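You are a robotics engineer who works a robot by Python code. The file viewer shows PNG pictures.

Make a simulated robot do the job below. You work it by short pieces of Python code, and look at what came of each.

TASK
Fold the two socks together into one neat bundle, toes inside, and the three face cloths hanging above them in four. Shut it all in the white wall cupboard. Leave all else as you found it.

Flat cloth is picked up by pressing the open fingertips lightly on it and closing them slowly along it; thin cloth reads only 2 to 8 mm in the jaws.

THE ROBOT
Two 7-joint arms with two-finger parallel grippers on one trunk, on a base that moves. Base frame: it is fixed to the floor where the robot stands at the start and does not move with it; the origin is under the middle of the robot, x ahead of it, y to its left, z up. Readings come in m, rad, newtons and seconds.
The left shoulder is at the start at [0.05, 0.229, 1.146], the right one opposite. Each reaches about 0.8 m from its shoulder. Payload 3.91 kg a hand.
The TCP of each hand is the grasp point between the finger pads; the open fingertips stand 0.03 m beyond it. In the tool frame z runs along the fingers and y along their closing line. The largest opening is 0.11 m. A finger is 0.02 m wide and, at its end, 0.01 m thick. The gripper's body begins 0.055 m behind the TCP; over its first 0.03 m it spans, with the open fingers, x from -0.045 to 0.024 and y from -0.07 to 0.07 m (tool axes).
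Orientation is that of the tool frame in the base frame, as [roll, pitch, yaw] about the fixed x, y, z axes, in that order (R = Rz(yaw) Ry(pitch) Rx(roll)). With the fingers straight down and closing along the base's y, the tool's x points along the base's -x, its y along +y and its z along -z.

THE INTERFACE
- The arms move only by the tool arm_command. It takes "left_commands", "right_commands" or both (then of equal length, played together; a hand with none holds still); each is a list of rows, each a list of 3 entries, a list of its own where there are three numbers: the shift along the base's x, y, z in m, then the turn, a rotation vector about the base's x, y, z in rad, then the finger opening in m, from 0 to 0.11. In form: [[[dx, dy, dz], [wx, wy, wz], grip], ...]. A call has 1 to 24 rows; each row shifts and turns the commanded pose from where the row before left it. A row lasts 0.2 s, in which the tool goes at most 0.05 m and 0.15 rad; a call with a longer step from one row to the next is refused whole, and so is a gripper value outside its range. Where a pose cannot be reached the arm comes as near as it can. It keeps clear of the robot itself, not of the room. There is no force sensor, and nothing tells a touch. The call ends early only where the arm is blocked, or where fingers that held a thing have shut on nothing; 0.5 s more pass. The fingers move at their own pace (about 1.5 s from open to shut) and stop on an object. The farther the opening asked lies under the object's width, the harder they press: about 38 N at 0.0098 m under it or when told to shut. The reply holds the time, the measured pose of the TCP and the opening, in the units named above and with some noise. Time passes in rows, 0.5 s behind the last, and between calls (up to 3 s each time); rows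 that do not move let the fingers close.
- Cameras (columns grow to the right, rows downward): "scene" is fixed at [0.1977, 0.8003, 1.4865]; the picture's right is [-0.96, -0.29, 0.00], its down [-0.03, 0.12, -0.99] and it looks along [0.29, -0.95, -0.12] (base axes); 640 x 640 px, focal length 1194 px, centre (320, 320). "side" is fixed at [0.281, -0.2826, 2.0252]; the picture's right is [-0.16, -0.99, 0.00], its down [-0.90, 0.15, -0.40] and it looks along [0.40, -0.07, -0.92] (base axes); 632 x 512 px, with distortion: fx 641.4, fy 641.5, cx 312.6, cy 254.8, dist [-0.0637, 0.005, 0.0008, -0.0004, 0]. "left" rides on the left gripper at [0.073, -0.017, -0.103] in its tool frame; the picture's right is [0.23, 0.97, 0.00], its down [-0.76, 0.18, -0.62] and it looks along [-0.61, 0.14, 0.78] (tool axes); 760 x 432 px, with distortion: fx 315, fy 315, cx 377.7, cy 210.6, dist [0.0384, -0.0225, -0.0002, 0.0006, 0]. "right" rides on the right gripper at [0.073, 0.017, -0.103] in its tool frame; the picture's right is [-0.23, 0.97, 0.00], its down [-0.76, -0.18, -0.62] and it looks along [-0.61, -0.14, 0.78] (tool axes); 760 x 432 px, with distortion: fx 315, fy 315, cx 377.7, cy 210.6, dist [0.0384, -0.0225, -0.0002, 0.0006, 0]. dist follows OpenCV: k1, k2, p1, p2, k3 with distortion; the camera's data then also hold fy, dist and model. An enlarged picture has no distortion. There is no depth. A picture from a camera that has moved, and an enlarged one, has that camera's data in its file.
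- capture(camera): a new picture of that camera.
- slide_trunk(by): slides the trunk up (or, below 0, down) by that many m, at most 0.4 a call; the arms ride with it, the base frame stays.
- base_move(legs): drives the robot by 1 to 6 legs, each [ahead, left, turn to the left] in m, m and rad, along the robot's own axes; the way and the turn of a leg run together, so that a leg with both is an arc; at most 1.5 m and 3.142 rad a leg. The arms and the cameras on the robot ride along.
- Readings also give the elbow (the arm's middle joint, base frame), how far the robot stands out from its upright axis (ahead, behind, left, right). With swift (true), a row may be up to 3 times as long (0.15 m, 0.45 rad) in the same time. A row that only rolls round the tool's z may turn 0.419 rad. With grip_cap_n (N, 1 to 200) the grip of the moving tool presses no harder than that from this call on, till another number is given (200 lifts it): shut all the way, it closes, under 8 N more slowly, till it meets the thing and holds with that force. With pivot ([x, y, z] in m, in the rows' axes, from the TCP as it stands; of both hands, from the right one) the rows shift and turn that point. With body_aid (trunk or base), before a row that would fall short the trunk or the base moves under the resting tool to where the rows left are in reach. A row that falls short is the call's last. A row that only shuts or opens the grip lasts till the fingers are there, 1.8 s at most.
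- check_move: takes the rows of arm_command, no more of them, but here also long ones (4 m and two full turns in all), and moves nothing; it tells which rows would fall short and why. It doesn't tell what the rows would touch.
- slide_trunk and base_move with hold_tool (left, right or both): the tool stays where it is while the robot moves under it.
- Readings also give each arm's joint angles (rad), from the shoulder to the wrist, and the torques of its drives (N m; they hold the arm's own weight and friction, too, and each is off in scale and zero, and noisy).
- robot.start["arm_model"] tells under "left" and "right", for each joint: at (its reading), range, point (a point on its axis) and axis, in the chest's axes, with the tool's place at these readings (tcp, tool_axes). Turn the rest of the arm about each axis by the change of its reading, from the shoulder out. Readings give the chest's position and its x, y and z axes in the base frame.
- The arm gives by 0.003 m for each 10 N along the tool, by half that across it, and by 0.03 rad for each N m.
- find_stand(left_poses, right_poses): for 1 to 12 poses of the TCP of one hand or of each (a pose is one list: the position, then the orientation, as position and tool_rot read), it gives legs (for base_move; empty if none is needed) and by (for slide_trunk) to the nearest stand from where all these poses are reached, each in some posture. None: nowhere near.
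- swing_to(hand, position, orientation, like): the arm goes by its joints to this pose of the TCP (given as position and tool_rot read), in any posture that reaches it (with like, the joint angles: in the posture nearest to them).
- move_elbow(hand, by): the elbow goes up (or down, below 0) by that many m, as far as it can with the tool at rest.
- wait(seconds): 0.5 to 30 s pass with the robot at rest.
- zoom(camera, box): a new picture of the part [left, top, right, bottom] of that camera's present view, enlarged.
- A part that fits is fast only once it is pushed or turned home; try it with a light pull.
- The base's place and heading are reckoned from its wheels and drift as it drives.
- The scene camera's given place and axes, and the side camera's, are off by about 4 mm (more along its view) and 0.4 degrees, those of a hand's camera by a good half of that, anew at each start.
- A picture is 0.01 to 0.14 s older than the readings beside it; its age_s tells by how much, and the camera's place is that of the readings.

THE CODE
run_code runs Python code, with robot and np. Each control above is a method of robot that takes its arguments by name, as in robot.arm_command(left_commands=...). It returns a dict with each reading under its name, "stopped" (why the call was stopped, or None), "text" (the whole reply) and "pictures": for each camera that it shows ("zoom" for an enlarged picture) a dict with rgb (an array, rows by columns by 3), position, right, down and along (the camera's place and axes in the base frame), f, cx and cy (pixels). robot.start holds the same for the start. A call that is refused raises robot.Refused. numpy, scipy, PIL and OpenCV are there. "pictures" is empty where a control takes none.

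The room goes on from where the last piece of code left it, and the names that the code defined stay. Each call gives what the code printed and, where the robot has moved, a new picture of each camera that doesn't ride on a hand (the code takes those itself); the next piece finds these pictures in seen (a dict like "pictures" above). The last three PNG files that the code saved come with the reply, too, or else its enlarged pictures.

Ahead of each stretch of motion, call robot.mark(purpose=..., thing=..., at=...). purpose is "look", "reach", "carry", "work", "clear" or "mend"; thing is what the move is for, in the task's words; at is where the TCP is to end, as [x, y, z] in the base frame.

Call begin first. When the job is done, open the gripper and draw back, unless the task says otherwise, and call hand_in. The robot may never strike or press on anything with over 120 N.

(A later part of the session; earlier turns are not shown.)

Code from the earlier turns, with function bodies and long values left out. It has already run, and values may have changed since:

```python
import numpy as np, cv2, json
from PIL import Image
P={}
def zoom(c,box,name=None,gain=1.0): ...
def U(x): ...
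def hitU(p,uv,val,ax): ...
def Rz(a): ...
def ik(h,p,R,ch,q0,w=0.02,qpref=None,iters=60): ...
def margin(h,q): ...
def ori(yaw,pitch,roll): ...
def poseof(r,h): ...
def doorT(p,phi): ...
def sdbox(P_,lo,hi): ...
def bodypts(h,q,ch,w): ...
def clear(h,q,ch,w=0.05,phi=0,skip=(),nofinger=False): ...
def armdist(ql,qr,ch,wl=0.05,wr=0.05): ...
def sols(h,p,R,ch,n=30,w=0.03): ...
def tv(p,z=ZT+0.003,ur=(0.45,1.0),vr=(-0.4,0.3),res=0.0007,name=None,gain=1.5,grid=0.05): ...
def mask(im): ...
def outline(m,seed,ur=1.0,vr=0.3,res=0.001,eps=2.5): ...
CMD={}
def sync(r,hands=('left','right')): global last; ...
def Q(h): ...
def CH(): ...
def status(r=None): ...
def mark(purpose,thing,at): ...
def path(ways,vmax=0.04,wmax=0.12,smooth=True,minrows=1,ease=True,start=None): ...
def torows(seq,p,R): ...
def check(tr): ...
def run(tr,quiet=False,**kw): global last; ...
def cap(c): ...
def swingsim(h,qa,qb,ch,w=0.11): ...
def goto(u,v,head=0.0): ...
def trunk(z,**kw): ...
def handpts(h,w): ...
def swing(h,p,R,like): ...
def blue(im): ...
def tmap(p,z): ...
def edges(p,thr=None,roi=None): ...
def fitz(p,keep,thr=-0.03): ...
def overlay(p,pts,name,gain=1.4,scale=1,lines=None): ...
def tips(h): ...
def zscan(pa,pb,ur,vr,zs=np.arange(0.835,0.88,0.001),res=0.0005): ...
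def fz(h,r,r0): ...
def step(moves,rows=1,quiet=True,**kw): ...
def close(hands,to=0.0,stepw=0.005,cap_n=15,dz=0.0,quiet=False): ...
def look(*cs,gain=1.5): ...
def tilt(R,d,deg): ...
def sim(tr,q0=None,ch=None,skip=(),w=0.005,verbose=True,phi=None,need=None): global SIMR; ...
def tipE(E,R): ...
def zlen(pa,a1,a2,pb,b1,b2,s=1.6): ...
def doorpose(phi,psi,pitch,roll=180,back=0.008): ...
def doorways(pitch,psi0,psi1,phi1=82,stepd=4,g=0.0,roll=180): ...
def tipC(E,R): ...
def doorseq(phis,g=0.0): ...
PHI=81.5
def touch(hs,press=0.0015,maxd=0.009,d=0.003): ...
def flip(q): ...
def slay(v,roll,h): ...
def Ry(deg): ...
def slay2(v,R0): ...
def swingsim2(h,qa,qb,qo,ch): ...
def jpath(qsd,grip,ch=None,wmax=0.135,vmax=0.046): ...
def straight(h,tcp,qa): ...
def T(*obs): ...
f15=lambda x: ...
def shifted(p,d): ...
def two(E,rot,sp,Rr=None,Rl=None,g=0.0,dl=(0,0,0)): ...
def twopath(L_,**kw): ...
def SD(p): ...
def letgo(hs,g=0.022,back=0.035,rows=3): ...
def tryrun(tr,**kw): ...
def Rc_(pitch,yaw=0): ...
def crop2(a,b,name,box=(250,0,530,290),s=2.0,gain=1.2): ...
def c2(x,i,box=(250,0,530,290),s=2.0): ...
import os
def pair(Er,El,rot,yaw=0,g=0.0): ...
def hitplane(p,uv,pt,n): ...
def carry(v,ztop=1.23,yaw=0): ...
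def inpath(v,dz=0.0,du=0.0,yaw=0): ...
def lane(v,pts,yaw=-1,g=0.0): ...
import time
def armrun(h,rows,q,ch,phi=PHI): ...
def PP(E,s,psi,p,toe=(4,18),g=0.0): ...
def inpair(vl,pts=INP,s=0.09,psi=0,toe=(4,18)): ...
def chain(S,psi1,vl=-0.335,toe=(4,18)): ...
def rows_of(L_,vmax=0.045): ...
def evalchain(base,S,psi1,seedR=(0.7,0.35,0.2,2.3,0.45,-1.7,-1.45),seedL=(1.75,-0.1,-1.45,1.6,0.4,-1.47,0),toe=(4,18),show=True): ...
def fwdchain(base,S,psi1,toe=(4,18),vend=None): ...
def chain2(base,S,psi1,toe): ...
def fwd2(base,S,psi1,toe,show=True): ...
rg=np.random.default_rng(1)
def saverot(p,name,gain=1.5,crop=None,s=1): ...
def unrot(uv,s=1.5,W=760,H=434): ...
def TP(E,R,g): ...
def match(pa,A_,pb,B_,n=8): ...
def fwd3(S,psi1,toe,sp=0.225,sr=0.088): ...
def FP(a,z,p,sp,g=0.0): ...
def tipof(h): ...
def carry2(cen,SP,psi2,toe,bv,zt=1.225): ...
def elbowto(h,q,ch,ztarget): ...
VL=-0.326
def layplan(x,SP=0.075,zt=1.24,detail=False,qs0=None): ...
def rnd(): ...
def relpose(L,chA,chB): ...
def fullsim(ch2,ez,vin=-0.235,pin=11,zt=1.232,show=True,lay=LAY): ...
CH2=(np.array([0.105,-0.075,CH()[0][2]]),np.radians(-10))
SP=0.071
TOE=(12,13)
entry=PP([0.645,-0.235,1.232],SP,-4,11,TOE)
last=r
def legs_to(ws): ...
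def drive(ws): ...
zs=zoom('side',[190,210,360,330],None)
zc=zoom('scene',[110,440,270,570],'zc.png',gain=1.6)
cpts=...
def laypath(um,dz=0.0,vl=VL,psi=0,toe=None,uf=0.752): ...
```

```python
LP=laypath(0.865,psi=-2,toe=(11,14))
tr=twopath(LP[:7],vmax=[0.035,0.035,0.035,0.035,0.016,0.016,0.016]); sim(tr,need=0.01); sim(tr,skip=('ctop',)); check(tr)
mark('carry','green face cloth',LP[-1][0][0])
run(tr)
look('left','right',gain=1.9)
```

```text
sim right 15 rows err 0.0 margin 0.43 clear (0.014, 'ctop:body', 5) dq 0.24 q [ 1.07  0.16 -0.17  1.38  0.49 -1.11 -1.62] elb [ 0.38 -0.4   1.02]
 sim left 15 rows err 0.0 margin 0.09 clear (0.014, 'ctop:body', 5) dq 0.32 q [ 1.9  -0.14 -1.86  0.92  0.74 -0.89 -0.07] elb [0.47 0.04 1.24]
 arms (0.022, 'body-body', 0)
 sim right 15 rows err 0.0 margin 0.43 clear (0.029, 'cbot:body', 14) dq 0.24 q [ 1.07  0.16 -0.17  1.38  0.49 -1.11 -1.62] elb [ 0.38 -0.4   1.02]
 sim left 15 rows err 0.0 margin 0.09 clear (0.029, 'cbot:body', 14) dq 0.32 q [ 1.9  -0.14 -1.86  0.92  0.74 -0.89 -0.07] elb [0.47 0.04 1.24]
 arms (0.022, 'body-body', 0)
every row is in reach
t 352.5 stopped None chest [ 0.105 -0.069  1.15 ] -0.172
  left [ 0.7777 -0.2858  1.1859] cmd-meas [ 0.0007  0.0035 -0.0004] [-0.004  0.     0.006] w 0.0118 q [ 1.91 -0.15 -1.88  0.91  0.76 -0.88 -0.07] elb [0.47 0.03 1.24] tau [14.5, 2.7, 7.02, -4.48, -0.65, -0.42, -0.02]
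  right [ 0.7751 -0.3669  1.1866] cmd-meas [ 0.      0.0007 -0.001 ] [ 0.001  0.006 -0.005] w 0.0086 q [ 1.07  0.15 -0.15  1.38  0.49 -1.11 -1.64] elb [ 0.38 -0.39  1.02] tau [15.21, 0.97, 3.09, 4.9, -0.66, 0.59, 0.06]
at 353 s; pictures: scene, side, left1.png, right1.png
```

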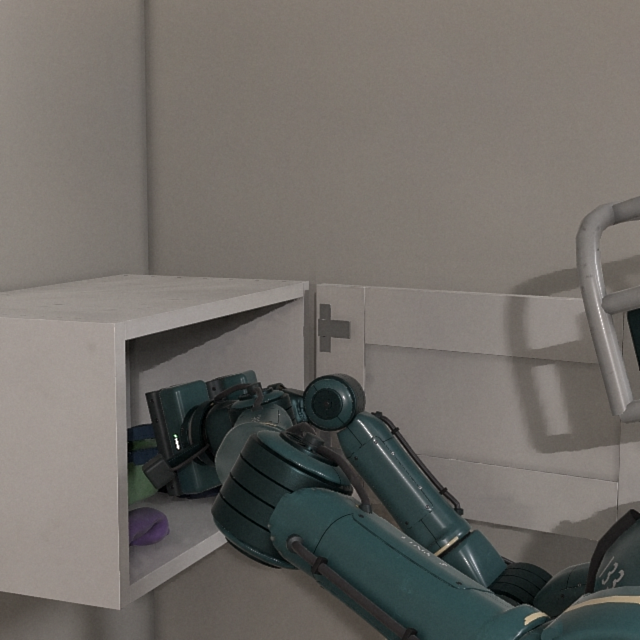

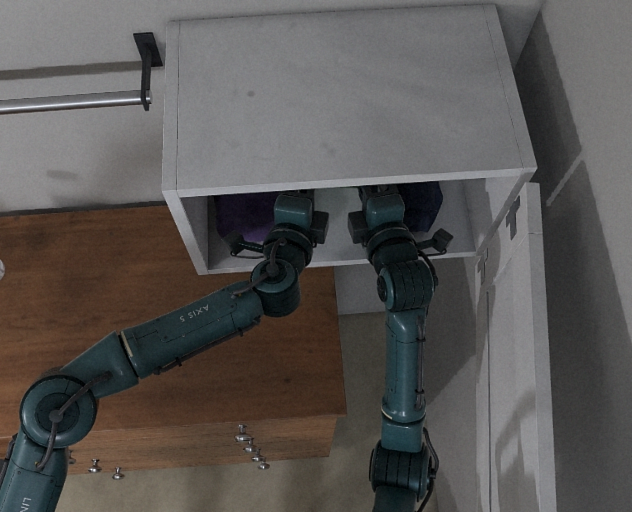

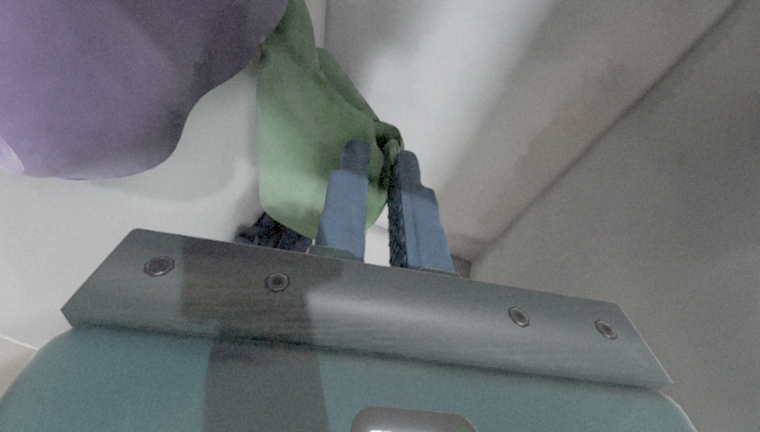

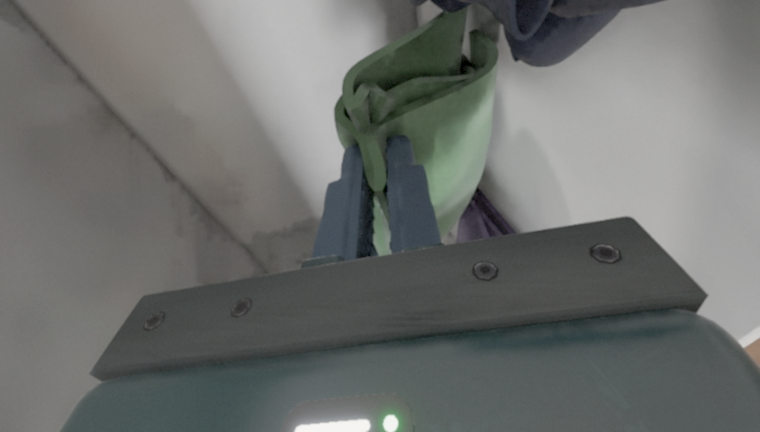

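```python
tr=twopath(LP[7:],vmax=0.016); sim(tr,need=0.01)
run(tr)
look('left','right',gain=1.9); zc=zoom('scene',[110,440,270,570],'zc.png',gain=1.6)
```

```text
sim right 5 rows err 0.0 margin 0.4 clear (0.029, 'cbot:body', 0) dq 0.13 q [ 1.14  0.19 -0.19  1.4   0.52 -1.6  -1.5 ] elb [ 0.39 -0.4   1.04]
 sim left 5 rows err 0.0 margin 0.27 clear (0.028, 'cbot:body', 0) dq 0.11 q [ 1.89 -0.12 -1.72  0.94  1.19 -1.07 -0.32] elb [0.47 0.04 1.24]
 arms (0.022, 'body-body', 0)
t 357.5 stopped None chest [ 0.105 -0.069  1.15 ] -0.172
  left [ 0.731  -0.2853  1.1462] cmd-meas [ 0.0002  0.0028 -0.0005] [-0.001  0.009  0.008] w 0.0104 q [ 1.88 -0.12 -1.7   0.93  1.17 -1.07 -0.33] elb [0.47 0.04 1.24] tau [13.82, 2.8, 7.53, -2.59, -0.48, -0.08, -0.02]
  right [ 0.7286 -0.3673  1.1469] cmd-meas [-0.0005  0.0009 -0.001 ] [-0.005  0.013 -0.006] w 0.0078 q [ 1.13  0.19 -0.18  1.4   0.53 -1.59 -1.5 ] elb [ 0.39 -0.41  1.04] tau [14.0, 1.39, 3.03, 5.15, -0.54, 0.39, 0.07]
at 358 s; pictures: scene, side, left1.png, right1.png, zc.png
```

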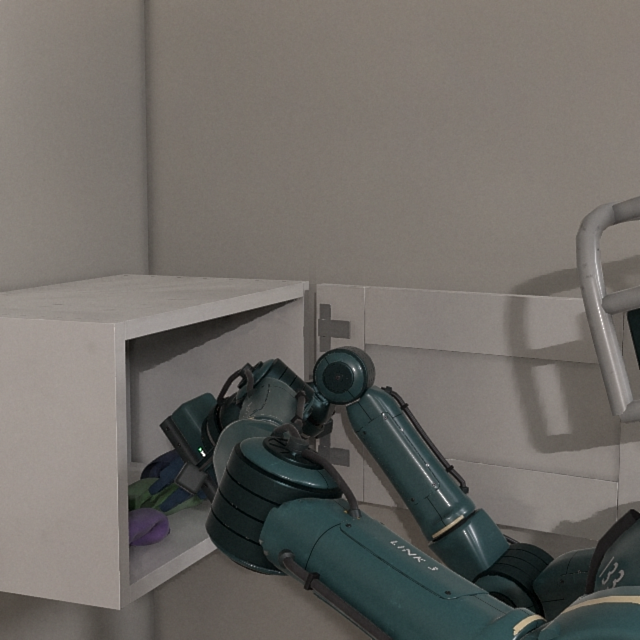

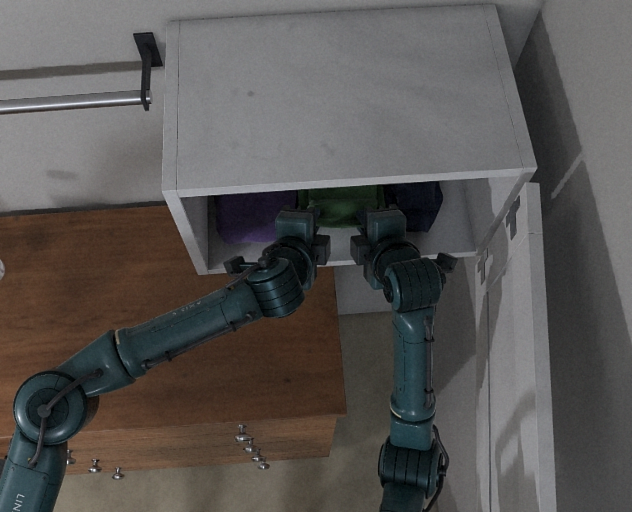

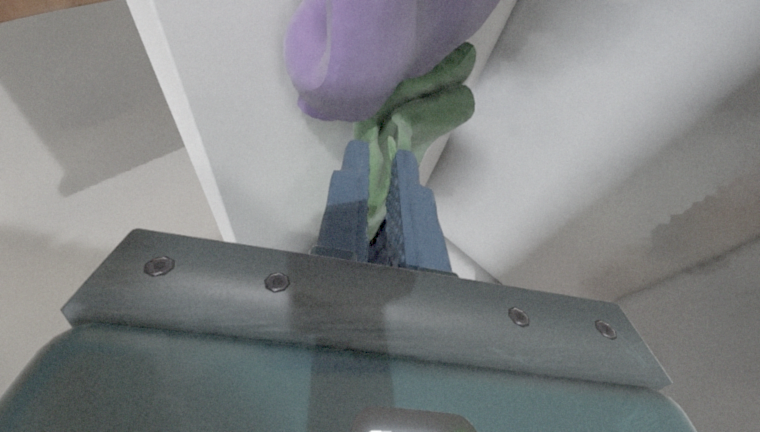

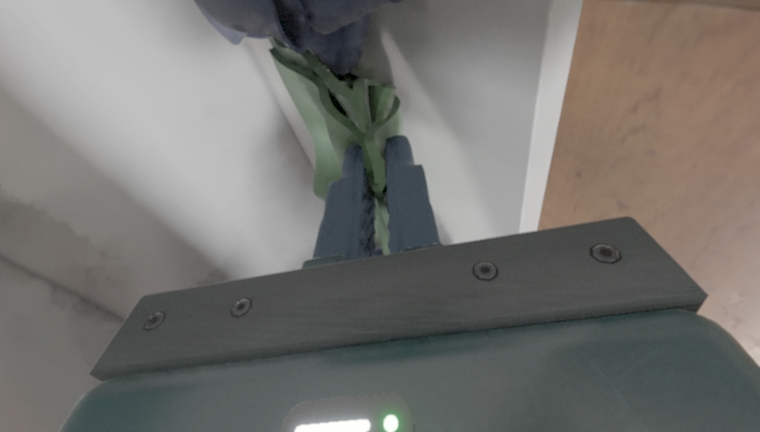

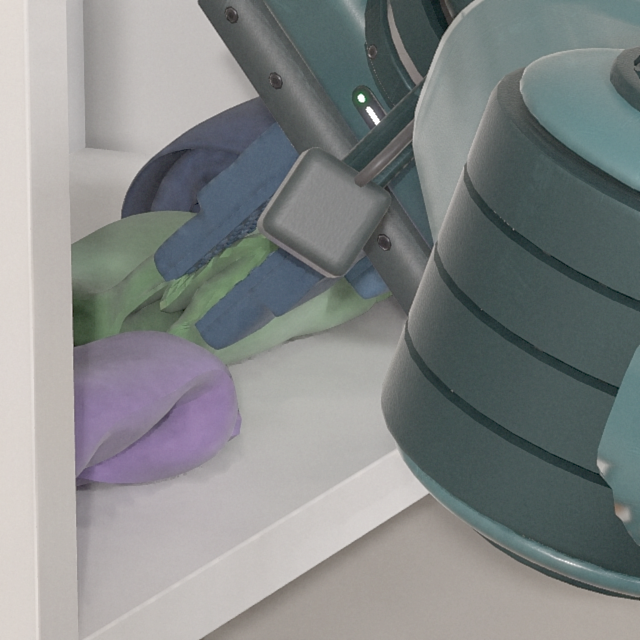

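```python
pre={h:[(CMD[h][0]+[-0.005,0,-0.001],CMD[h][1],0.0),(CMD[h][0]+[-0.010,0,-0.002],CMD[h][1],0.0)] for h in('left','right')}
sv=dict(CMD)
for h in pre: CMD[h]=pre[h][-1][:2]
lg=letgo(['left','right'],g=0.03,back=0.06,rows=4); CMD.update(sv)
# back out along the lane, not along each hand's own toe-in
for h in lg:
    p1=lg[h][0][0]; lg[h]=lg[h][:2]+[(p1+[-0.016*(i+1),0,0.002*i*i],lg[h][0][1],0.03) for i in range(4)]
tr={h:pre[h]+lg[h] for h in pre}
sim(tr,need=0.01)
mark('clear','green face cloth',tr['right'][-1][0])
run(tr)
look('left','right',gain=1.9); zs=zoom('side',[200,165,460,290],'zs.png',gain=1.6)
```

```text
sim left 8 rows err 0.0 margin 0.28 clear (0.045, 'cleft:cam', 2) dq 0.09 q [ 1.98 -0.06 -1.67  1.22  1.17 -1.22 -0.14] elb [0.47 0.06 1.27]
 sim right 8 rows err 0.0 margin 0.2 clear (0.023, 'door:fore', 7) dq 0.08 q [ 1.09  0.25 -0.16  1.68  0.59 -1.81 -1.4 ] elb [ 0.37 -0.42  1.03]
 arms (0.022, 'body-body', 0)
t 360.0 stopped None chest [ 0.105 -0.069  1.149] -0.172
  left [ 0.6642 -0.2837  1.1696] cmd-meas [-0.0007  0.0009 -0.0004] [-0.002 -0.     0.   ] w 0.0304 q [ 2.   -0.06 -1.7   1.21  1.2  -1.2  -0.14] elb [0.46 0.06 1.28] tau [12.51, 1.67, 8.02, -3.03, -0.67, 0.26, -0.05]
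  right [ 0.661  -0.3679  1.17  ] cmd-meas [0.0001 0.0012 0.0004] [-0.004  0.004  0.003] w 0.0298 q [ 1.08  0.23 -0.13  1.68  0.56 -1.82 -1.42] elb [ 0.37 -0.42  1.02] tau [14.18, 0.38, 2.25, 3.89, -0.01, 0.54, -0.08]
at 360 s; pictures: scene, side, left1.png, right1.png, zs.png
```

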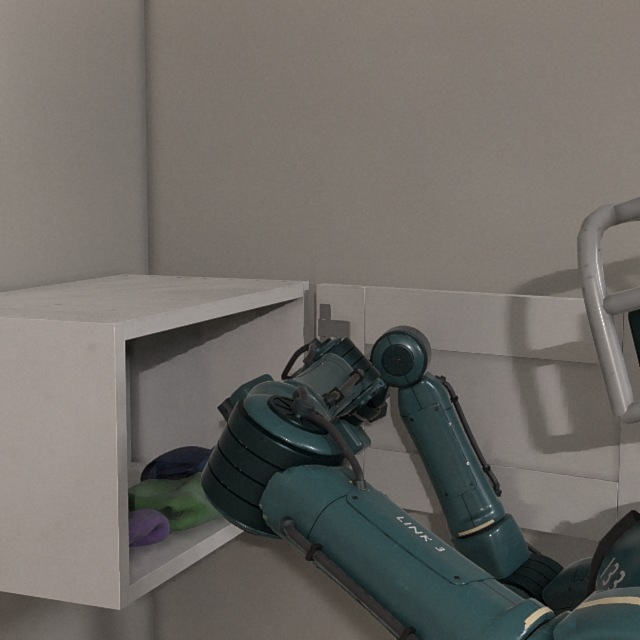

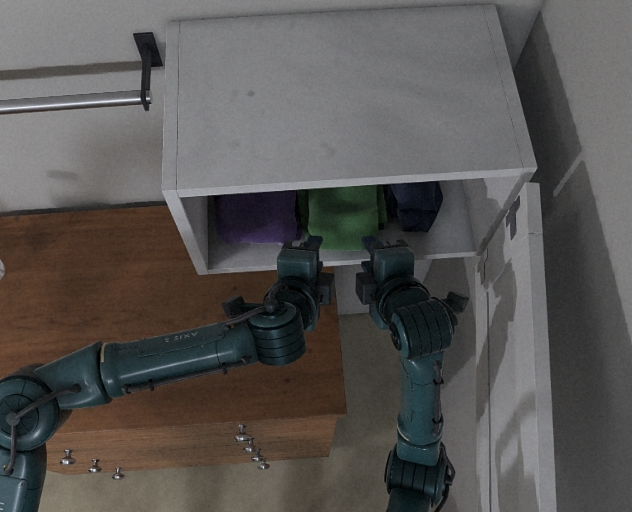

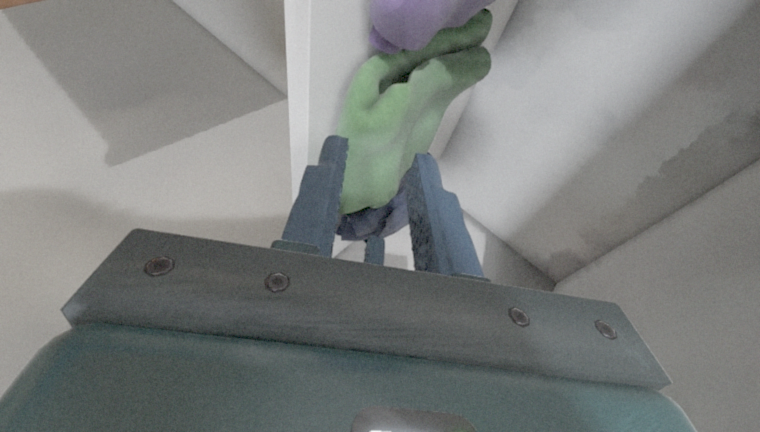

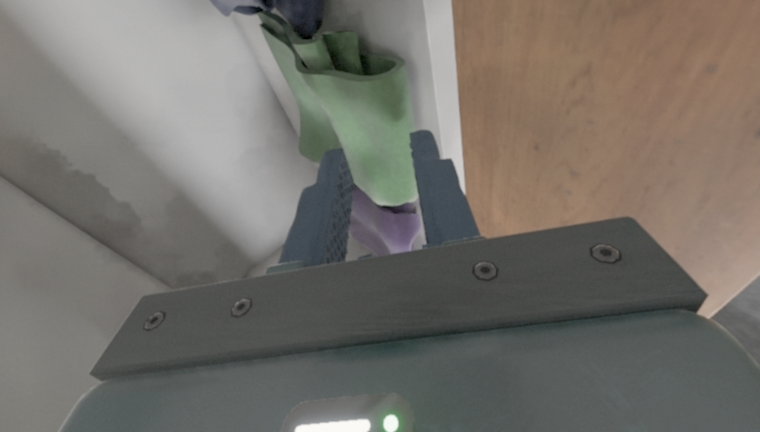

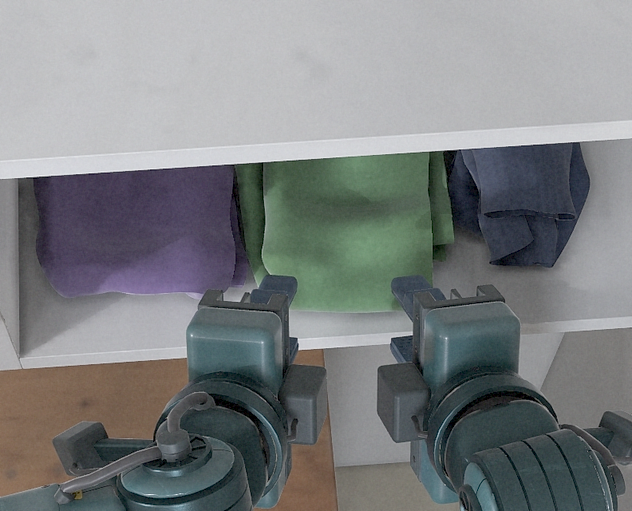

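```python
zr=zoom('right',[230,0,450,130],'zr.png',gain=2.0); zl=zoom('left',[310,0,530,150],'zl.png',gain=2.0); zc=zoom('scene',[115,455,235,560],'zc.png',gain=1.7)
for uv,z in[((350,312),1.115),((265,165),1.125),((238,168),1.11),((430,156),1.125),((445,155),1.112),((453,242),1.112),((432,290),1.115)]: print(uv,hitU(SD(zs),uv,z,2).round(3))
```

```text
(350, 312) [ 0.701 -0.336  1.115]
(265, 165) [ 0.807 -0.289  1.125]
(238, 168) [ 0.814 -0.271  1.11 ]
(430, 156) [ 0.805 -0.399  1.125]
(445, 155) [ 0.813 -0.411  1.112]
(453, 242) [ 0.747 -0.409  1.112]
(432, 290) [ 0.712 -0.39   1.115]
at 360 s; pictures: zr.png, zl.png, zc.png
```

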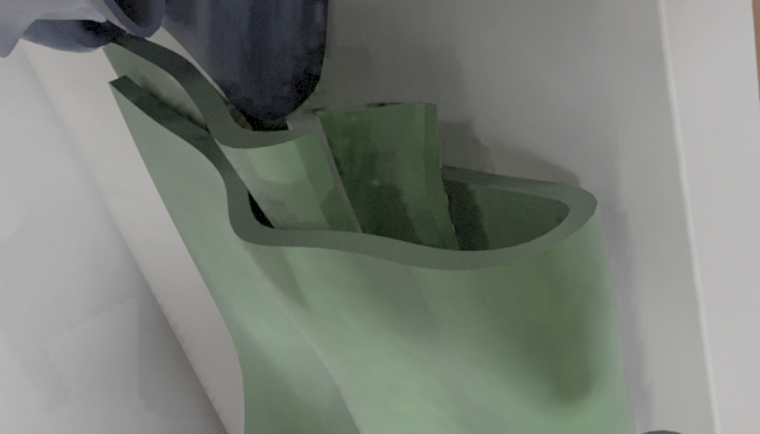

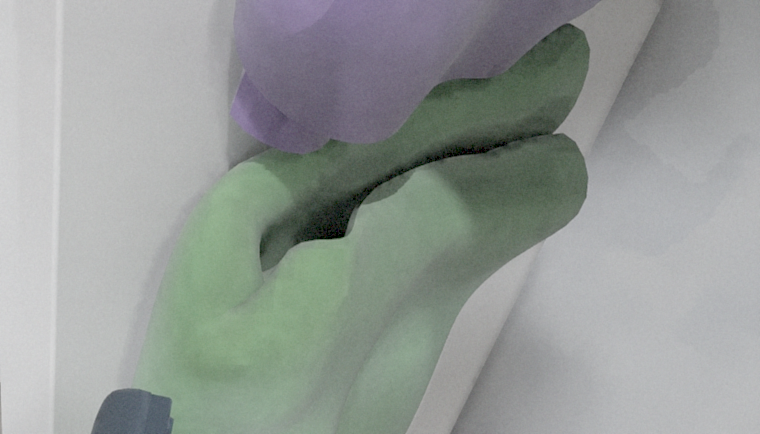

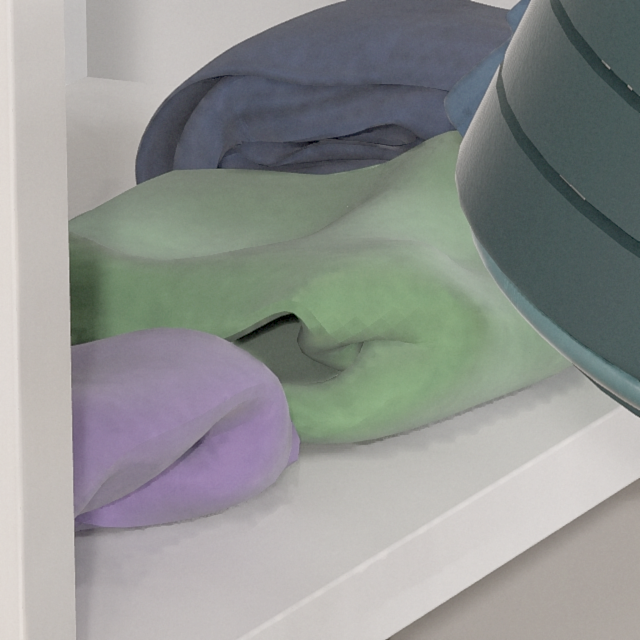

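```python
def chain3(ch_,S,psi1,toe,SPr=0.09,zt=1.25):
    S3=np.array([S[0],S[1],0.]); f=Rz(np.radians(psi1))@[1,0,0]; up=np.array([0,0,1.]); psi2=psi1-90
    A=[PP(S3+f*a+up*z,0.2,psi1,p,(0,0),g) for a,z,p,g in[(-0.075,1.17,36,0),(-0.075,1.125,40,0),(-0.03,1.09,43,0),(0.025,1.05,45,0),(0.08,0.97,45,0),(0.01,0.947,46,0),(-0.04,0.88,48,0),(-0.095,0.89,48,0.02)]]
    Bq=[PP(S3-f*0.04+up*0.93,0.145,psi1-44,72,(8,5),0.06),PP(S3+up*0.90,SPr,psi2,90,toe,0.09),PP(S3+up*0.865,SPr,psi2,90,toe,0.09)]
    bv=ch_[0][1]
    C2=[PP(S3+up*0.865,SPr,psi2,90,toe,0.012),PP(S3+up*0.955,SPr,psi2,83,toe,0.012),PP(S3+[-0.005,-0.03,1.05],SPr,psi2*0.62,57,toe,0.012),PP([0.645,bv-0.11,1.15],SPr,psi2*0.28,33,toe,0.012),PP([0.64,bv-0.16,zt],SPr,-4,10,toe,0.012)]
    return A,Bq,C2
def fwd4(bv,S,psi1,toe,show=True,bu=0.105,hd=-10):
    ch_=(np.array([bu,bv,1.15]),np.radians(hd)); A,Bq,C2=chain3(ch_,S,psi1,toe)
    qs={'right':ik('right',*A[0][0][:2],ch_,[1.9,0.7,-1.35,2.0,1.15,-1.6,-0.25],w=0.0)[0],'left':ik('left',*A[0][1][:2],ch_,[2.2,0.47,-1.6,2.1,1.3,-1.6,0.0],w=0.0)[0]}
    sc=9
    for nm,L_ in(('fold',A),('pinch',A[-1:]+Bq),('carry',C2)):
        qs=sim(rows_of(L_),q0=qs,ch=ch_,verbose=False); r=SIMR
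        sc=min(sc,r['clear']/0.03,r['arms']/0.025,(r['margin']+0.02)/0.15,1.5-r['err']/0.001,(0.45-r['dq'])/0.15)
        if show: print('   ',nm,{k:round(float(x),3) for k,x in r.items()},qs['right'].round(2),qs['left'].round(2))
        if sc<0.2 and not show: break
    return sc
t0=time.time(); res=[]
while time.time()-t0<60:
    tl=rg.uniform(7,11); x=(round(rg.uniform(0.12,0.26),2),(round(rg.uniform(0.62,0.69),3),round(rg.uniform(0.11,0.17),3)),round(rg.uniform(-4,10)),(round(20-tl),round(tl)))
    res.append((fwd4(*x,show=False),x))
res.sort(key=lambda r:-r[0]); print(len(res))
for r in res[:8]: print(r)
fwd4(*res[0][1])
```

```text
219
(np.float64(1.0832376424619738), (0.19, (0.644, 0.156), 10, (11, 9)))
(np.float64(1.0824828280517518), (0.16, (0.641, 0.136), 8, (13, 7)))
(np.float64(1.0756551173569544), (0.21, (0.649, 0.155), 10, (10, 10)))
(np.float64(1.0706030924140497), (0.16, (0.649, 0.127), 9, (11, 9)))
(np.float64(1.0696217410123532), (0.13, (0.655, 0.126), 8, (12, 8)))
(1.0229518131664193, (0.2, (0.632, 0.146), 7, (13, 7)))
(1.0054156911177998, (0.2, (0.628, 0.115), 6, (12, 8)))
(0.96, (0.14, (0.656, 0.134), 7, (11, 9)))
    fold {'err': 0.0, 'clear': 0.041, 'arms': 0.104, 'margin': 0.187, 'dq': 0.207} [ 1.35  0.69 -1.68  2.14  0.59 -1.19 -0.26] [ 1.64  0.44 -2.01  2.28  0.77 -1.69  0.71]
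    pinch {'err': 0.0, 'clear': 0.05, 'arms': 0.032, 'margin': 0.233, 'dq': 0.288} [ 1.24  0.12 -1.36  1.43  1.07 -1.57  0.9 ] [ 1.55  0.11 -1.84  0.74  1.88 -1.46 -2.19]
    carry {'err': 0.0, 'clear': 0.061, 'arms': 0.03, 'margin': 0.147, 'dq': 0.275} [ 1.86  0.85 -1.41  2.11  0.69 -1.08 -0.32] [ 2.2   0.25 -1.75  1.87  0.74 -1.43  0.18]
at 360 s; pictures: none, as the robot has not moved
```

```python
c0=CH(); CHP=(np.array([0.105,0.675,1.15]),np.radians(-10))
for bv in(0.64,0.675,0.71):
    ch_=(np.array([0.105,bv,1.15]),np.radians(-10)); L_=[PP([0.70,0.615,1.16],0.19,0,-10,(0,0),0.05),PP([0.81,0.615,1.16],0.19,0,-27,(0,0),0.05),PP([0.875,0.615,1.185],0.19,0,-27,(0,0),0.05),PP([0.80,0.615,1.215],0.19,0,-20,(0,0)),PP([0.68,0.615,1.25],0.2,0,15,(0,0)),PP([0.62,0.615,1.19],0.2,6,36,(0,0))]
    q0={'right':ik('right',*L_[0][0][:2],ch_,[1.7,0.6,-1.6,1.9,0,-1.2,0.1],w=0.0)[0],'left':ik('left',*L_[0][1][:2],ch_,[1.9,0.4,-1.9,1.9,0,-1.2,0.3],w=0.0)[0]}
    print(bv); sim(rows_of(L_),q0=q0,ch=ch_)
trav=relpose(PP([0.665,0.60,1.15],0.19,0,-4,(0,0),0.05),CHP,c0); print([x[0].round(3) for x in trav])
tr=twopath([PP([0.665,-0.295,1.17],0.10,-2,28,(9,11),0.035),trav],vmax=0.04); sim(tr)
```

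```text
0.64
 sim right 15 rows err 0.0 margin 0.45 clear (0.046, 'bottle:cam', 4) dq 0.36 q [ 1.92  0.52 -1.4   1.89  1.12 -1.38 -0.42] elb [0.35 0.22 1.25]
 sim left 15 rows err 0.0 margin 0.31 clear (0.125, 'trunk:fore', 14) dq 0.25 q [ 2.21  0.67 -1.65  2.12  1.23 -1.7   0.07] elb [0.43 1.   1.3 ]
 arms (0.094, 'body-body', 0)
0.675
 sim right 15 rows err 0.0 margin 0.54 clear (0.046, 'bottle:cam', 4) dq 0.35 q [ 1.97  0.63 -1.47  1.92  1.17 -1.3  -0.47] elb [0.32 0.23 1.25]
 sim left 15 rows err 0.0 margin 0.25 clear (0.128, 'rail:body', 5) dq 0.26 q [ 2.14  0.55 -1.58  2.05  1.2  -1.76  0.1 ] elb [0.45 1.   1.3 ]
 arms (0.094, 'body-body', 0)
0.71
 sim right 15 rows err 0.0 margin 0.55 clear (0.046, 'bottle:cam', 4) dq 0.34 q [ 2.02  0.73 -1.55  1.93  1.22 -1.22 -0.53] elb [0.3  0.25 1.26]
 sim left 15 rows err 0.0 margin 0.19 clear (0.128, 'rail:body', 5) dq 0.26 q [ 2.08  0.44 -1.53  1.96  1.16 -1.82  0.11] elb [0.46 0.99 1.29]
 arms (0.094, 'body-body', 0)
[array([ 0.635, -0.237,  1.147]), array([ 0.635, -0.047,  1.147])]
 sim right 8 rows err 0.0 margin 0.21 clear (0.03, 'door:fore', 0) dq 0.19 q [ 0.57  0.06 -0.47  2.1  -0.25 -1.04 -1.16] elb [ 0.29 -0.34  0.9 ]
 sim left 8 rows err 0.0 margin 0.29 clear (0.078, 'ctop:body', 0) dq 0.18 q [ 2.15  0.37 -2.22  2.17  0.3  -1.72  0.61] elb [0.46 0.2  1.3 ]
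 arms (0.027, 'body-body', 0)
at 360 s; pictures: none, as the robot has not moved
```

```python
CHP=(np.array([0.105,0.655,1.15]),np.radians(-10))
trav=relpose(PP([0.665,0.60,1.165],0.19,0,2,(0,0),0.05),CHP,c0)
tr=twopath([PP([0.665,-0.29,1.17],0.10,-2,28,(9,11),0.035),trav],vmax=0.04); sim(tr,need=0.02)
mark('clear','green face cloth',tr['right'][-1][0])
run(tr)
zs=zoom('side',[200,165,460,290],'zs.png',gain=1.6)
mark('reach','pink face cloth',[0.635,0.505,1.165])
drive([(0.105,0.655,-10)])
r=robot.move_elbow(hand='right',by=float(1.13-U(last['right_elbow'])[2])); last=r; status()
look('left','right',gain=1.4); P['lp']=P['left_']; P['rp']=P['right_']
```

```text
sim right 8 rows err 0.0 margin 0.21 clear (0.031, 'door:fore', 0) dq 0.17 q [ 0.72  0.05 -0.54  2.09 -0.2  -1.26 -1.11] elb [ 0.33 -0.34  0.93]
 sim left 8 rows err 0.0 margin 0.3 clear (0.078, 'ctop:body', 0) dq 0.19 q [ 2.21  0.5  -2.14  2.22  0.41 -1.62  0.49] elb [0.44 0.24 1.31]
 arms (0.027, 'body-body', 0)
t 362.0 stopped None chest [ 0.105 -0.069  1.15 ] -0.172
  left [ 0.6346 -0.0283  1.1653] cmd-meas [0.0001 0.001  0.    ] [ 0.002 -0.003  0.003] w 0.0484 q [ 2.21  0.5  -2.14  2.22  0.41 -1.61  0.49] elb [0.44 0.24 1.31] tau [10.24, -0.26, 8.03, -2.95, -0.72, -0.33, -0.08]
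  right [ 0.6344 -0.2179  1.166 ] cmd-meas [ 0.0007  0.0006 -0.0007] [-0.004  0.004 -0.006] w 0.0488 q [ 0.7   0.03 -0.52  2.09 -0.2  -1.25 -1.14] elb [ 0.32 -0.34  0.92] tau [10.57, -2.01, 2.33, 4.77, -0.49, 0.64, 0.02]

t 368.7 stopped None chest [0.102 0.649 1.15 ] -0.174
  left [0.6321 0.6885 1.1653] cmd-meas [0. 0. 0.] [0. 0. 0.] w 0.0484 q [ 2.21  0.5  -2.14  2.22  0.41 -1.61  0.49] elb [0.44 0.96 1.31] tau [10.0, -0.29, 7.84, -2.87, -0.71, -0.35, 0.0]
  right [0.6323 0.4989 1.1654] cmd-meas [0. 0. 0.] [0. 0. 0.] w 0.0488 q [ 0.7   0.03 -0.52  2.09 -0.2  -1.25 -1.14] elb [0.32 0.38 0.92] tau [10.99, -1.87, 2.66, 4.99, -0.39, 0.7, -0.01]
t 370.7 stopped None chest [0.103 0.649 1.151] -0.174
  left [0.6323 0.6883 1.1652] cmd-meas [-0.0002  0.0002  0.0001] [-0.002  0.    -0.   ] w 0.0484 q [ 2.2   0.5  -2.14  2.22  0.41 -1.61  0.49] elb [0.44 0.96 1.31] tau [9.96, -0.47, 8.03, -2.44, -0.75, -0.39, -0.03]
  right [0.6326 0.4985 1.1654] cmd-meas [-0.0002  0.0004  0.    ] [ 0.002 -0.002 -0.   ] w 0.0488 q [ 1.49  0.59 -1.41  2.09  0.07 -1.32 -0.15] elb [0.35 0.22 1.13] tau [12.02, -0.37, 9.23, 0.67, -0.77, 0.17, -0.08]
at 371 s; pictures: scene, side, zs.png, left1.png, right1.png
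```

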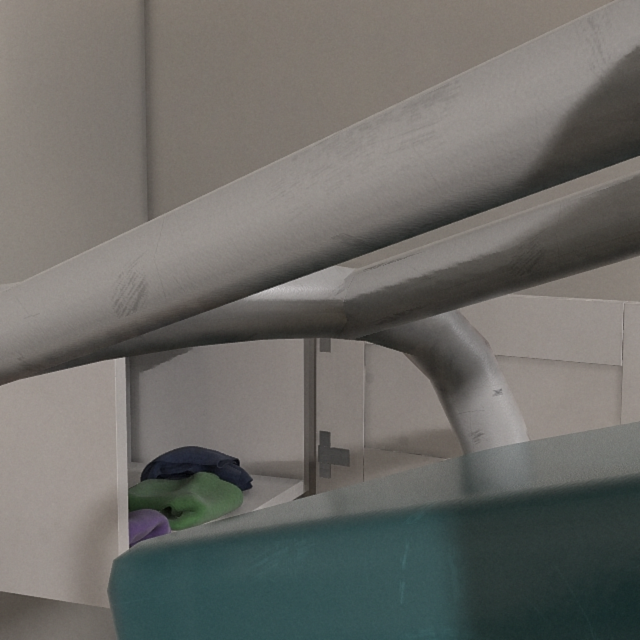

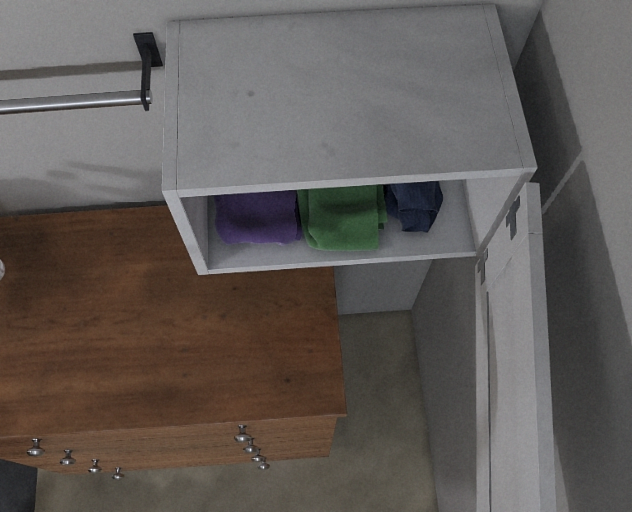

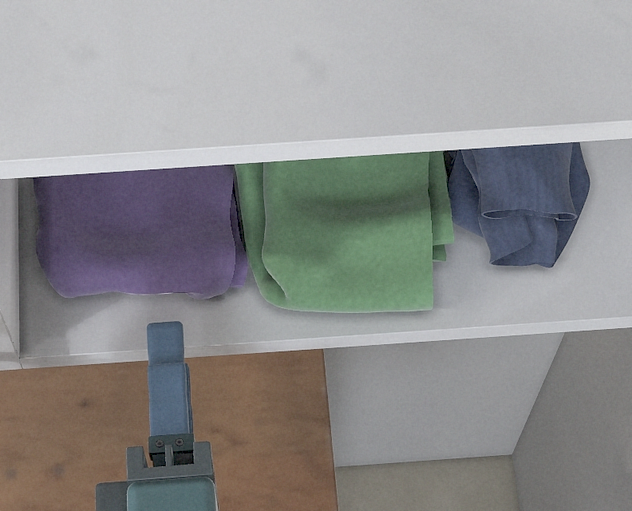

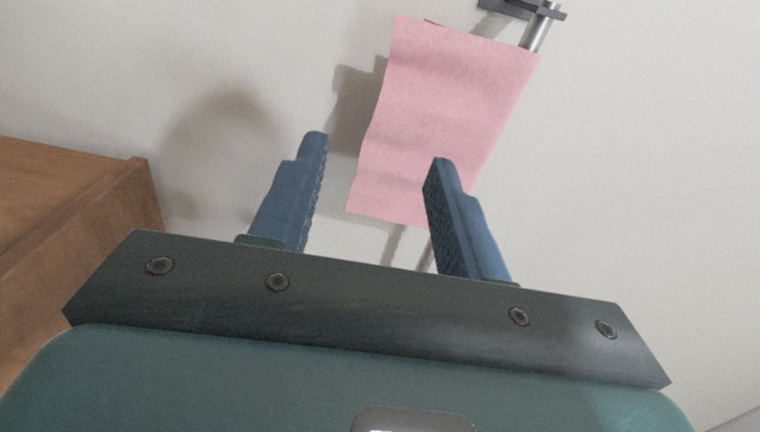

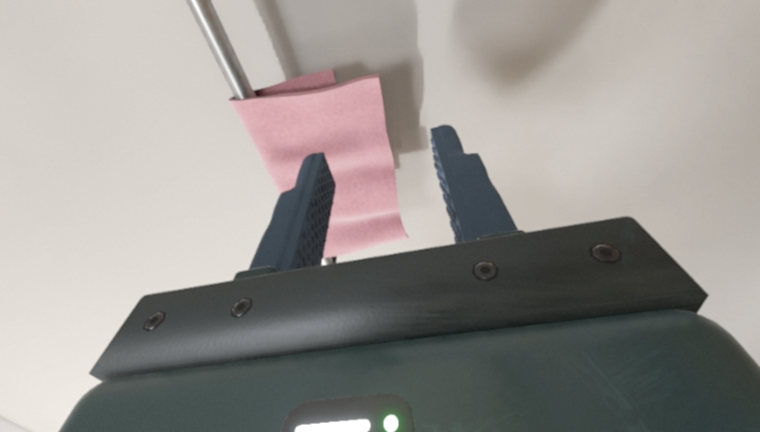

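```python
FL,e1=T((P['lp'],(394,13)),(P['rp'],(409,237))); FR,e2=T((P['lp'],(346,210)),(P['rp'],(379,74))); print(FL,e1,FR,e2)
print('back',hitU(P['lp'],(424,19),0.885,0).round(3),hitU(P['rp'],(333,69),0.885,0).round(3))
print('top',hitU(P['lp'],(540,55),0.868,0).round(3),hitU(P['rp'],(230,99),0.868,0).round(3))
```

```text
[0.8461 0.7278 1.1644] [0.0031, 0.0031] [0.8425 0.5094 1.1578] [0.0013, 0.0013]
back [0.885 0.726 1.192] [0.885 0.505 1.206]
top [0.868 0.724 1.307] [0.868 0.504 1.317]
at 371 s; pictures: none, as the robot has not moved
```

```python
def pairr(Er,El,rot,g): return pair(Er,El,rot,0,g)
L_=[pairr([0.76,0.524,1.145],[0.76,0.706,1.15],16,0.05),pairr([0.812,0.527,1.157],[0.815,0.709,1.163],6,0.05)]
tr=twopath(L_,vmax=0.04); sim(tr,need=0.02)
mark('reach','pink face cloth',tr['right'][-1][0])
run(tr)
zl=zoom('left',[250,40,500,270],'zl.png',gain=1.2); zr=zoom('right',[260,40,510,270],'zr.png',gain=1.2)
```

```text
sim right 6 rows err 0.0 margin 0.48 clear (0.085, 'bottle:cam', 5) dq 0.23 q [ 1.32  0.19 -1.5   1.18 -0.93 -0.97  0.5 ] elb [0.4  0.32 1.08]
 sim left 6 rows err 0.0 margin 0.18 clear (0.142, 'trunk:fore', 0) dq 0.19 q [ 1.89  0.37 -2.39  1.53 -0.28 -1.52  0.79] elb [0.49 0.91 1.23]
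 arms (0.086, 'body-body', 3)
t 372.3 stopped None chest [0.102 0.65  1.15 ] -0.174
  left [0.7888 0.7095 1.149 ] cmd-meas [-0.0001 -0.0005 -0.0005] [-0.003  0.002 -0.001] w 0.0484 q [ 1.77  0.47 -2.18  1.52 -0.43 -1.47  0.65] elb [0.49 0.94 1.2 ] tau [13.79, 0.44, 8.56, -2.23, -0.5, -0.37, -0.09]
  right [0.7852 0.5278 1.1421] cmd-meas [ 0.0005 -0.0008  0.0004] [0.004 0.002 0.001] w 0.0488 q [ 1.34  0.2  -1.53  1.18 -0.91 -0.98  0.51] elb [0.4  0.32 1.08] tau [16.01, -0.79, 8.36, 1.17, -0.51, -0.33, -0.04]
at 372 s; pictures: scene, side, zl.png, zr.png
```

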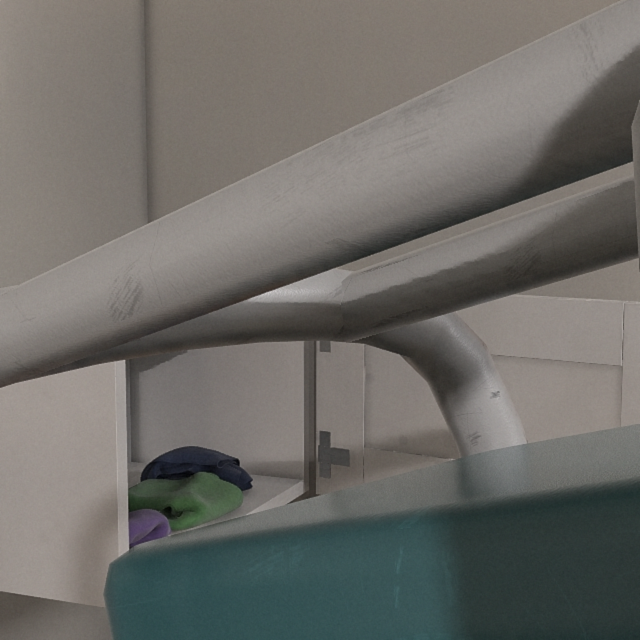

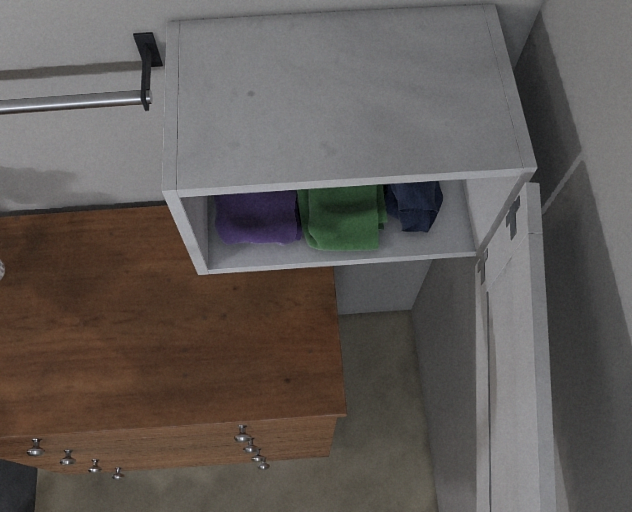

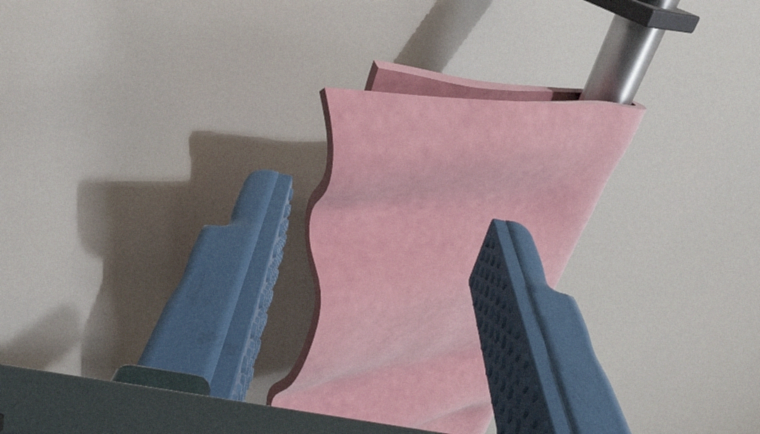

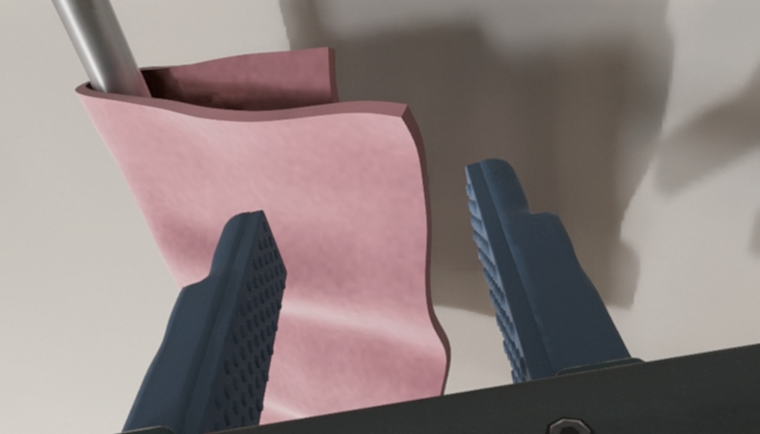

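```python
FL,e1=T((P['lp'],(394,13)),(zl,(323,90))); FR,e2=T((P['rp'],(379,74)),(zr,(405,109))); print(FL,e1,FR,e2)
print(T((P['lp'],(424,19)),(zl,(375,63))),T((P['rp'],(333,69)),(zr,(331,50))))
print([hitU(zl,uv,FL[2],2).round(3) for uv in[(329,130),(329,170),(311,215)]],[hitU(zr,uv,FR[2],2).round(3) for uv in[(421,150),(428,220),(430,290)]])
```

```text
[0.8563 0.727  1.1617] [0.0002, 0.0002] [0.8448 0.5107 1.1591] [0.0007, 0.0007]
(array([0.8816, 0.7267, 1.1916]), [0.0008, 0.0008]) (array([0.884 , 0.505 , 1.2059]), [0.0007, 0.0007])
[array([0.849, 0.719, 1.162]), array([0.845, 0.709, 1.162]), array([0.851, 0.691, 1.162])] [array([0.85 , 0.526, 1.159]), array([0.846, 0.547, 1.159]), array([0.839, 0.569, 1.159])]
at 372 s; pictures: none, as the robot has not moved
```

```python
L_=[pairr([0.859,0.529,1.179],[0.860,0.709,1.182],6,0.05)]
tr=twopath(L_,vmax=0.022); sim(tr,need=0.02)
run(tr,quiet=True)
mark('work','pink face cloth',tr['right'][-1][0])
close(['left','right'],stepw=0.009,cap_n=15)
zl=zoom('left',[280,60,480,240],'zl.png',gain=1.2); zr=zoom('right',[280,60,480,240],'zr.png',gain=1.2)
```

```text
sim right 4 rows err 0.0 margin 0.45 clear (0.055, 'bottle:cam', 3) dq 0.11 q [ 1.4   0.05 -1.53  0.86 -0.95 -0.85  0.66] elb [0.41 0.37 1.1 ]
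 sim left 4 rows err 0.0 margin 0.4 clear (0.137, 'bwall:body', 3) dq 0.07 q [ 1.76  0.41 -2.14  1.31 -0.42 -1.31  0.69] elb [0.49 0.92 1.19]
 arms (0.084, 'body-body', 2)
t 382.1 stopped None chest [0.102 0.65  1.15 ] -0.174
  left [0.834  0.7089 1.168 ] cmd-meas [-0.0002  0.0001 -0.0005] [-0.002 -0.003 -0.001] w 0.0032 q [ 1.76  0.42 -2.14  1.32 -0.42 -1.31  0.68] elb [0.49 0.92 1.19] tau [14.6, 0.08, 8.64, -2.56, -0.57, -0.43, -0.06]
  right [0.8329 0.5287 1.1645] cmd-meas [-0.0001  0.0003 -0.    ] [-0.002 -0.003  0.002] w 0.0028 q [ 1.4   0.05 -1.52  0.86 -0.96 -0.84  0.65] elb [0.41 0.37 1.1 ] tau [16.71, -1.14, 6.31, 1.42, -0.5, -0.49, -0.01]
at 382 s; pictures: scene, side, zl.png, zr.png
```

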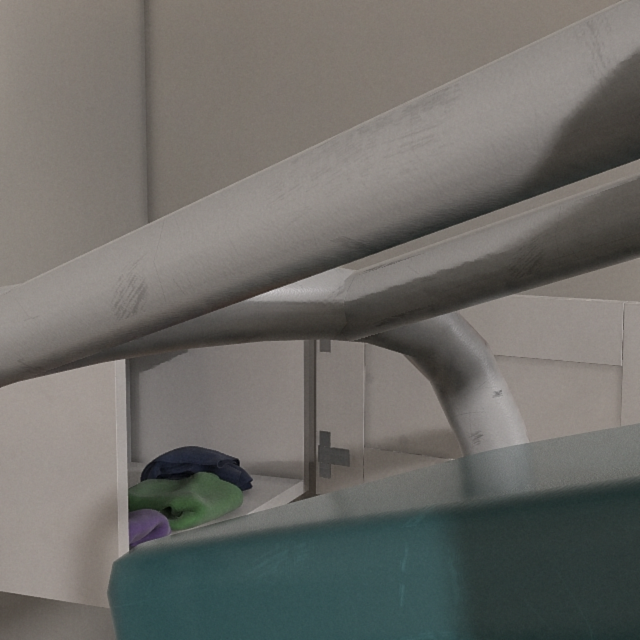

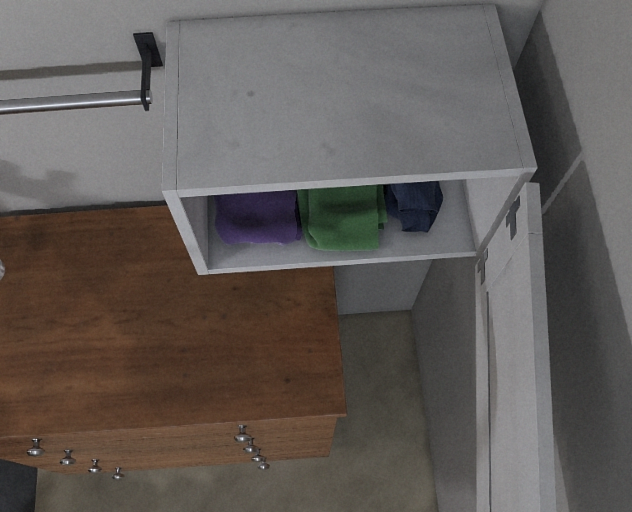

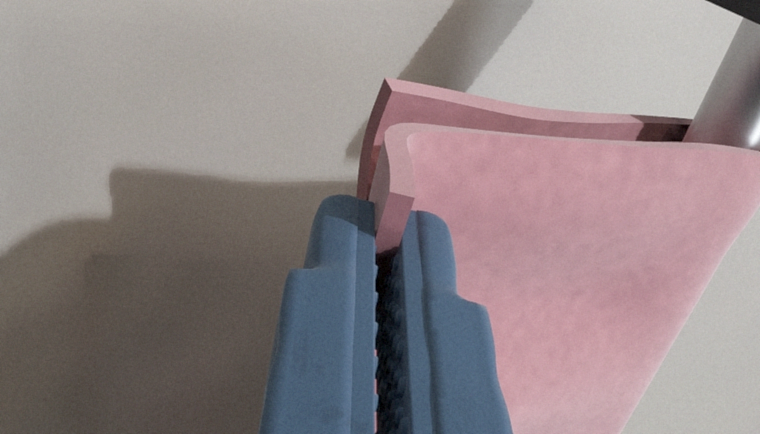

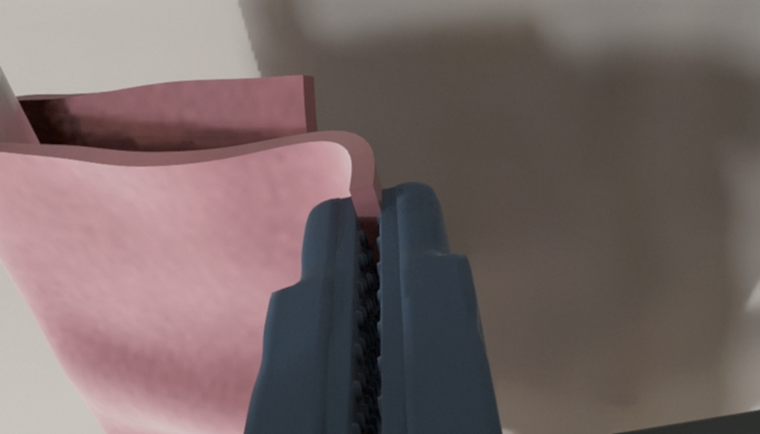

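```python
CHT=(np.array([0.105,0.17,1.15]),np.radians(-10)); S=np.array([0.645,0.14,0]); psi1=9; fdir=Rz(np.radians(psi1))@[1,0,0]
F0=relpose(FP(-0.078,1.17,36,0.20),CHT,CH()); print([x[0].round(3) for x in F0])
L_=[PP([0.80,0.619,1.212],0.183,0,-22,(0,0)),PP([0.74,0.618,1.247],0.188,0,-2,(0,0)),PP([0.67,0.616,1.255],0.194,2,17,(0,0)),PP([0.605,0.612,1.225],0.199,6,29,(0,0)),F0]
tr=twopath(L_,vmax=0.028); qs=sim(tr,need=0.02)
print([clear(h,qs[h],CHT,0.0,PHI) for h in qs])
mark('carry','pink face cloth',FP(-0.078,1.17,36,0.20)[0][0])
run(tr)
look('left','right',gain=1.2)
```

```text
[array([0.557, 0.505, 1.188]), array([0.526, 0.703, 1.188])]
 sim right 15 rows err 0.0 margin 0.4 clear (0.065, 'bottle:cam', 0) dq 0.24 q [ 1.7   0.62 -1.17  2.11  1.05 -1.52 -0.47] elb [0.34 0.21 1.19]
 sim left 15 rows err 0.0 margin 0.21 clear (0.078, 'trunk:body', 14) dq 0.2 q [ 2.27  0.55 -1.66  2.24  1.34 -1.79  0.33] elb [0.42 0.97 1.33]
 arms (0.084, 'body-body', 0)
[(0.078, 'trunk:body'), (0.142, 'trunk:body')]
t 385.6 stopped None chest [0.102 0.649 1.149] -0.174
  left [0.526  0.7034 1.1882] cmd-meas [-0.0003 -0.0009 -0.0002] [-0.003 -0.     0.004] w 0.0031 q [ 2.32  0.55 -1.7   2.24  1.36 -1.75  0.33] elb [0.42 0.98 1.33] tau [8.27, -0.19, 7.11, -3.65, -0.65, -0.14, 0.01]
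  right [0.5571 0.5045 1.1877] cmd-meas [0.     0.0005 0.0003] [-0.     0.002  0.005] w 0.0028 q [ 1.73  0.63 -1.2   2.11  1.06 -1.51 -0.45] elb [0.34 0.21 1.2 ] tau [11.4, -0.51, 8.13, -1.8, -0.58, 0.18, 0.04]
at 386 s; pictures: scene, side, left1.png, right1.png
```

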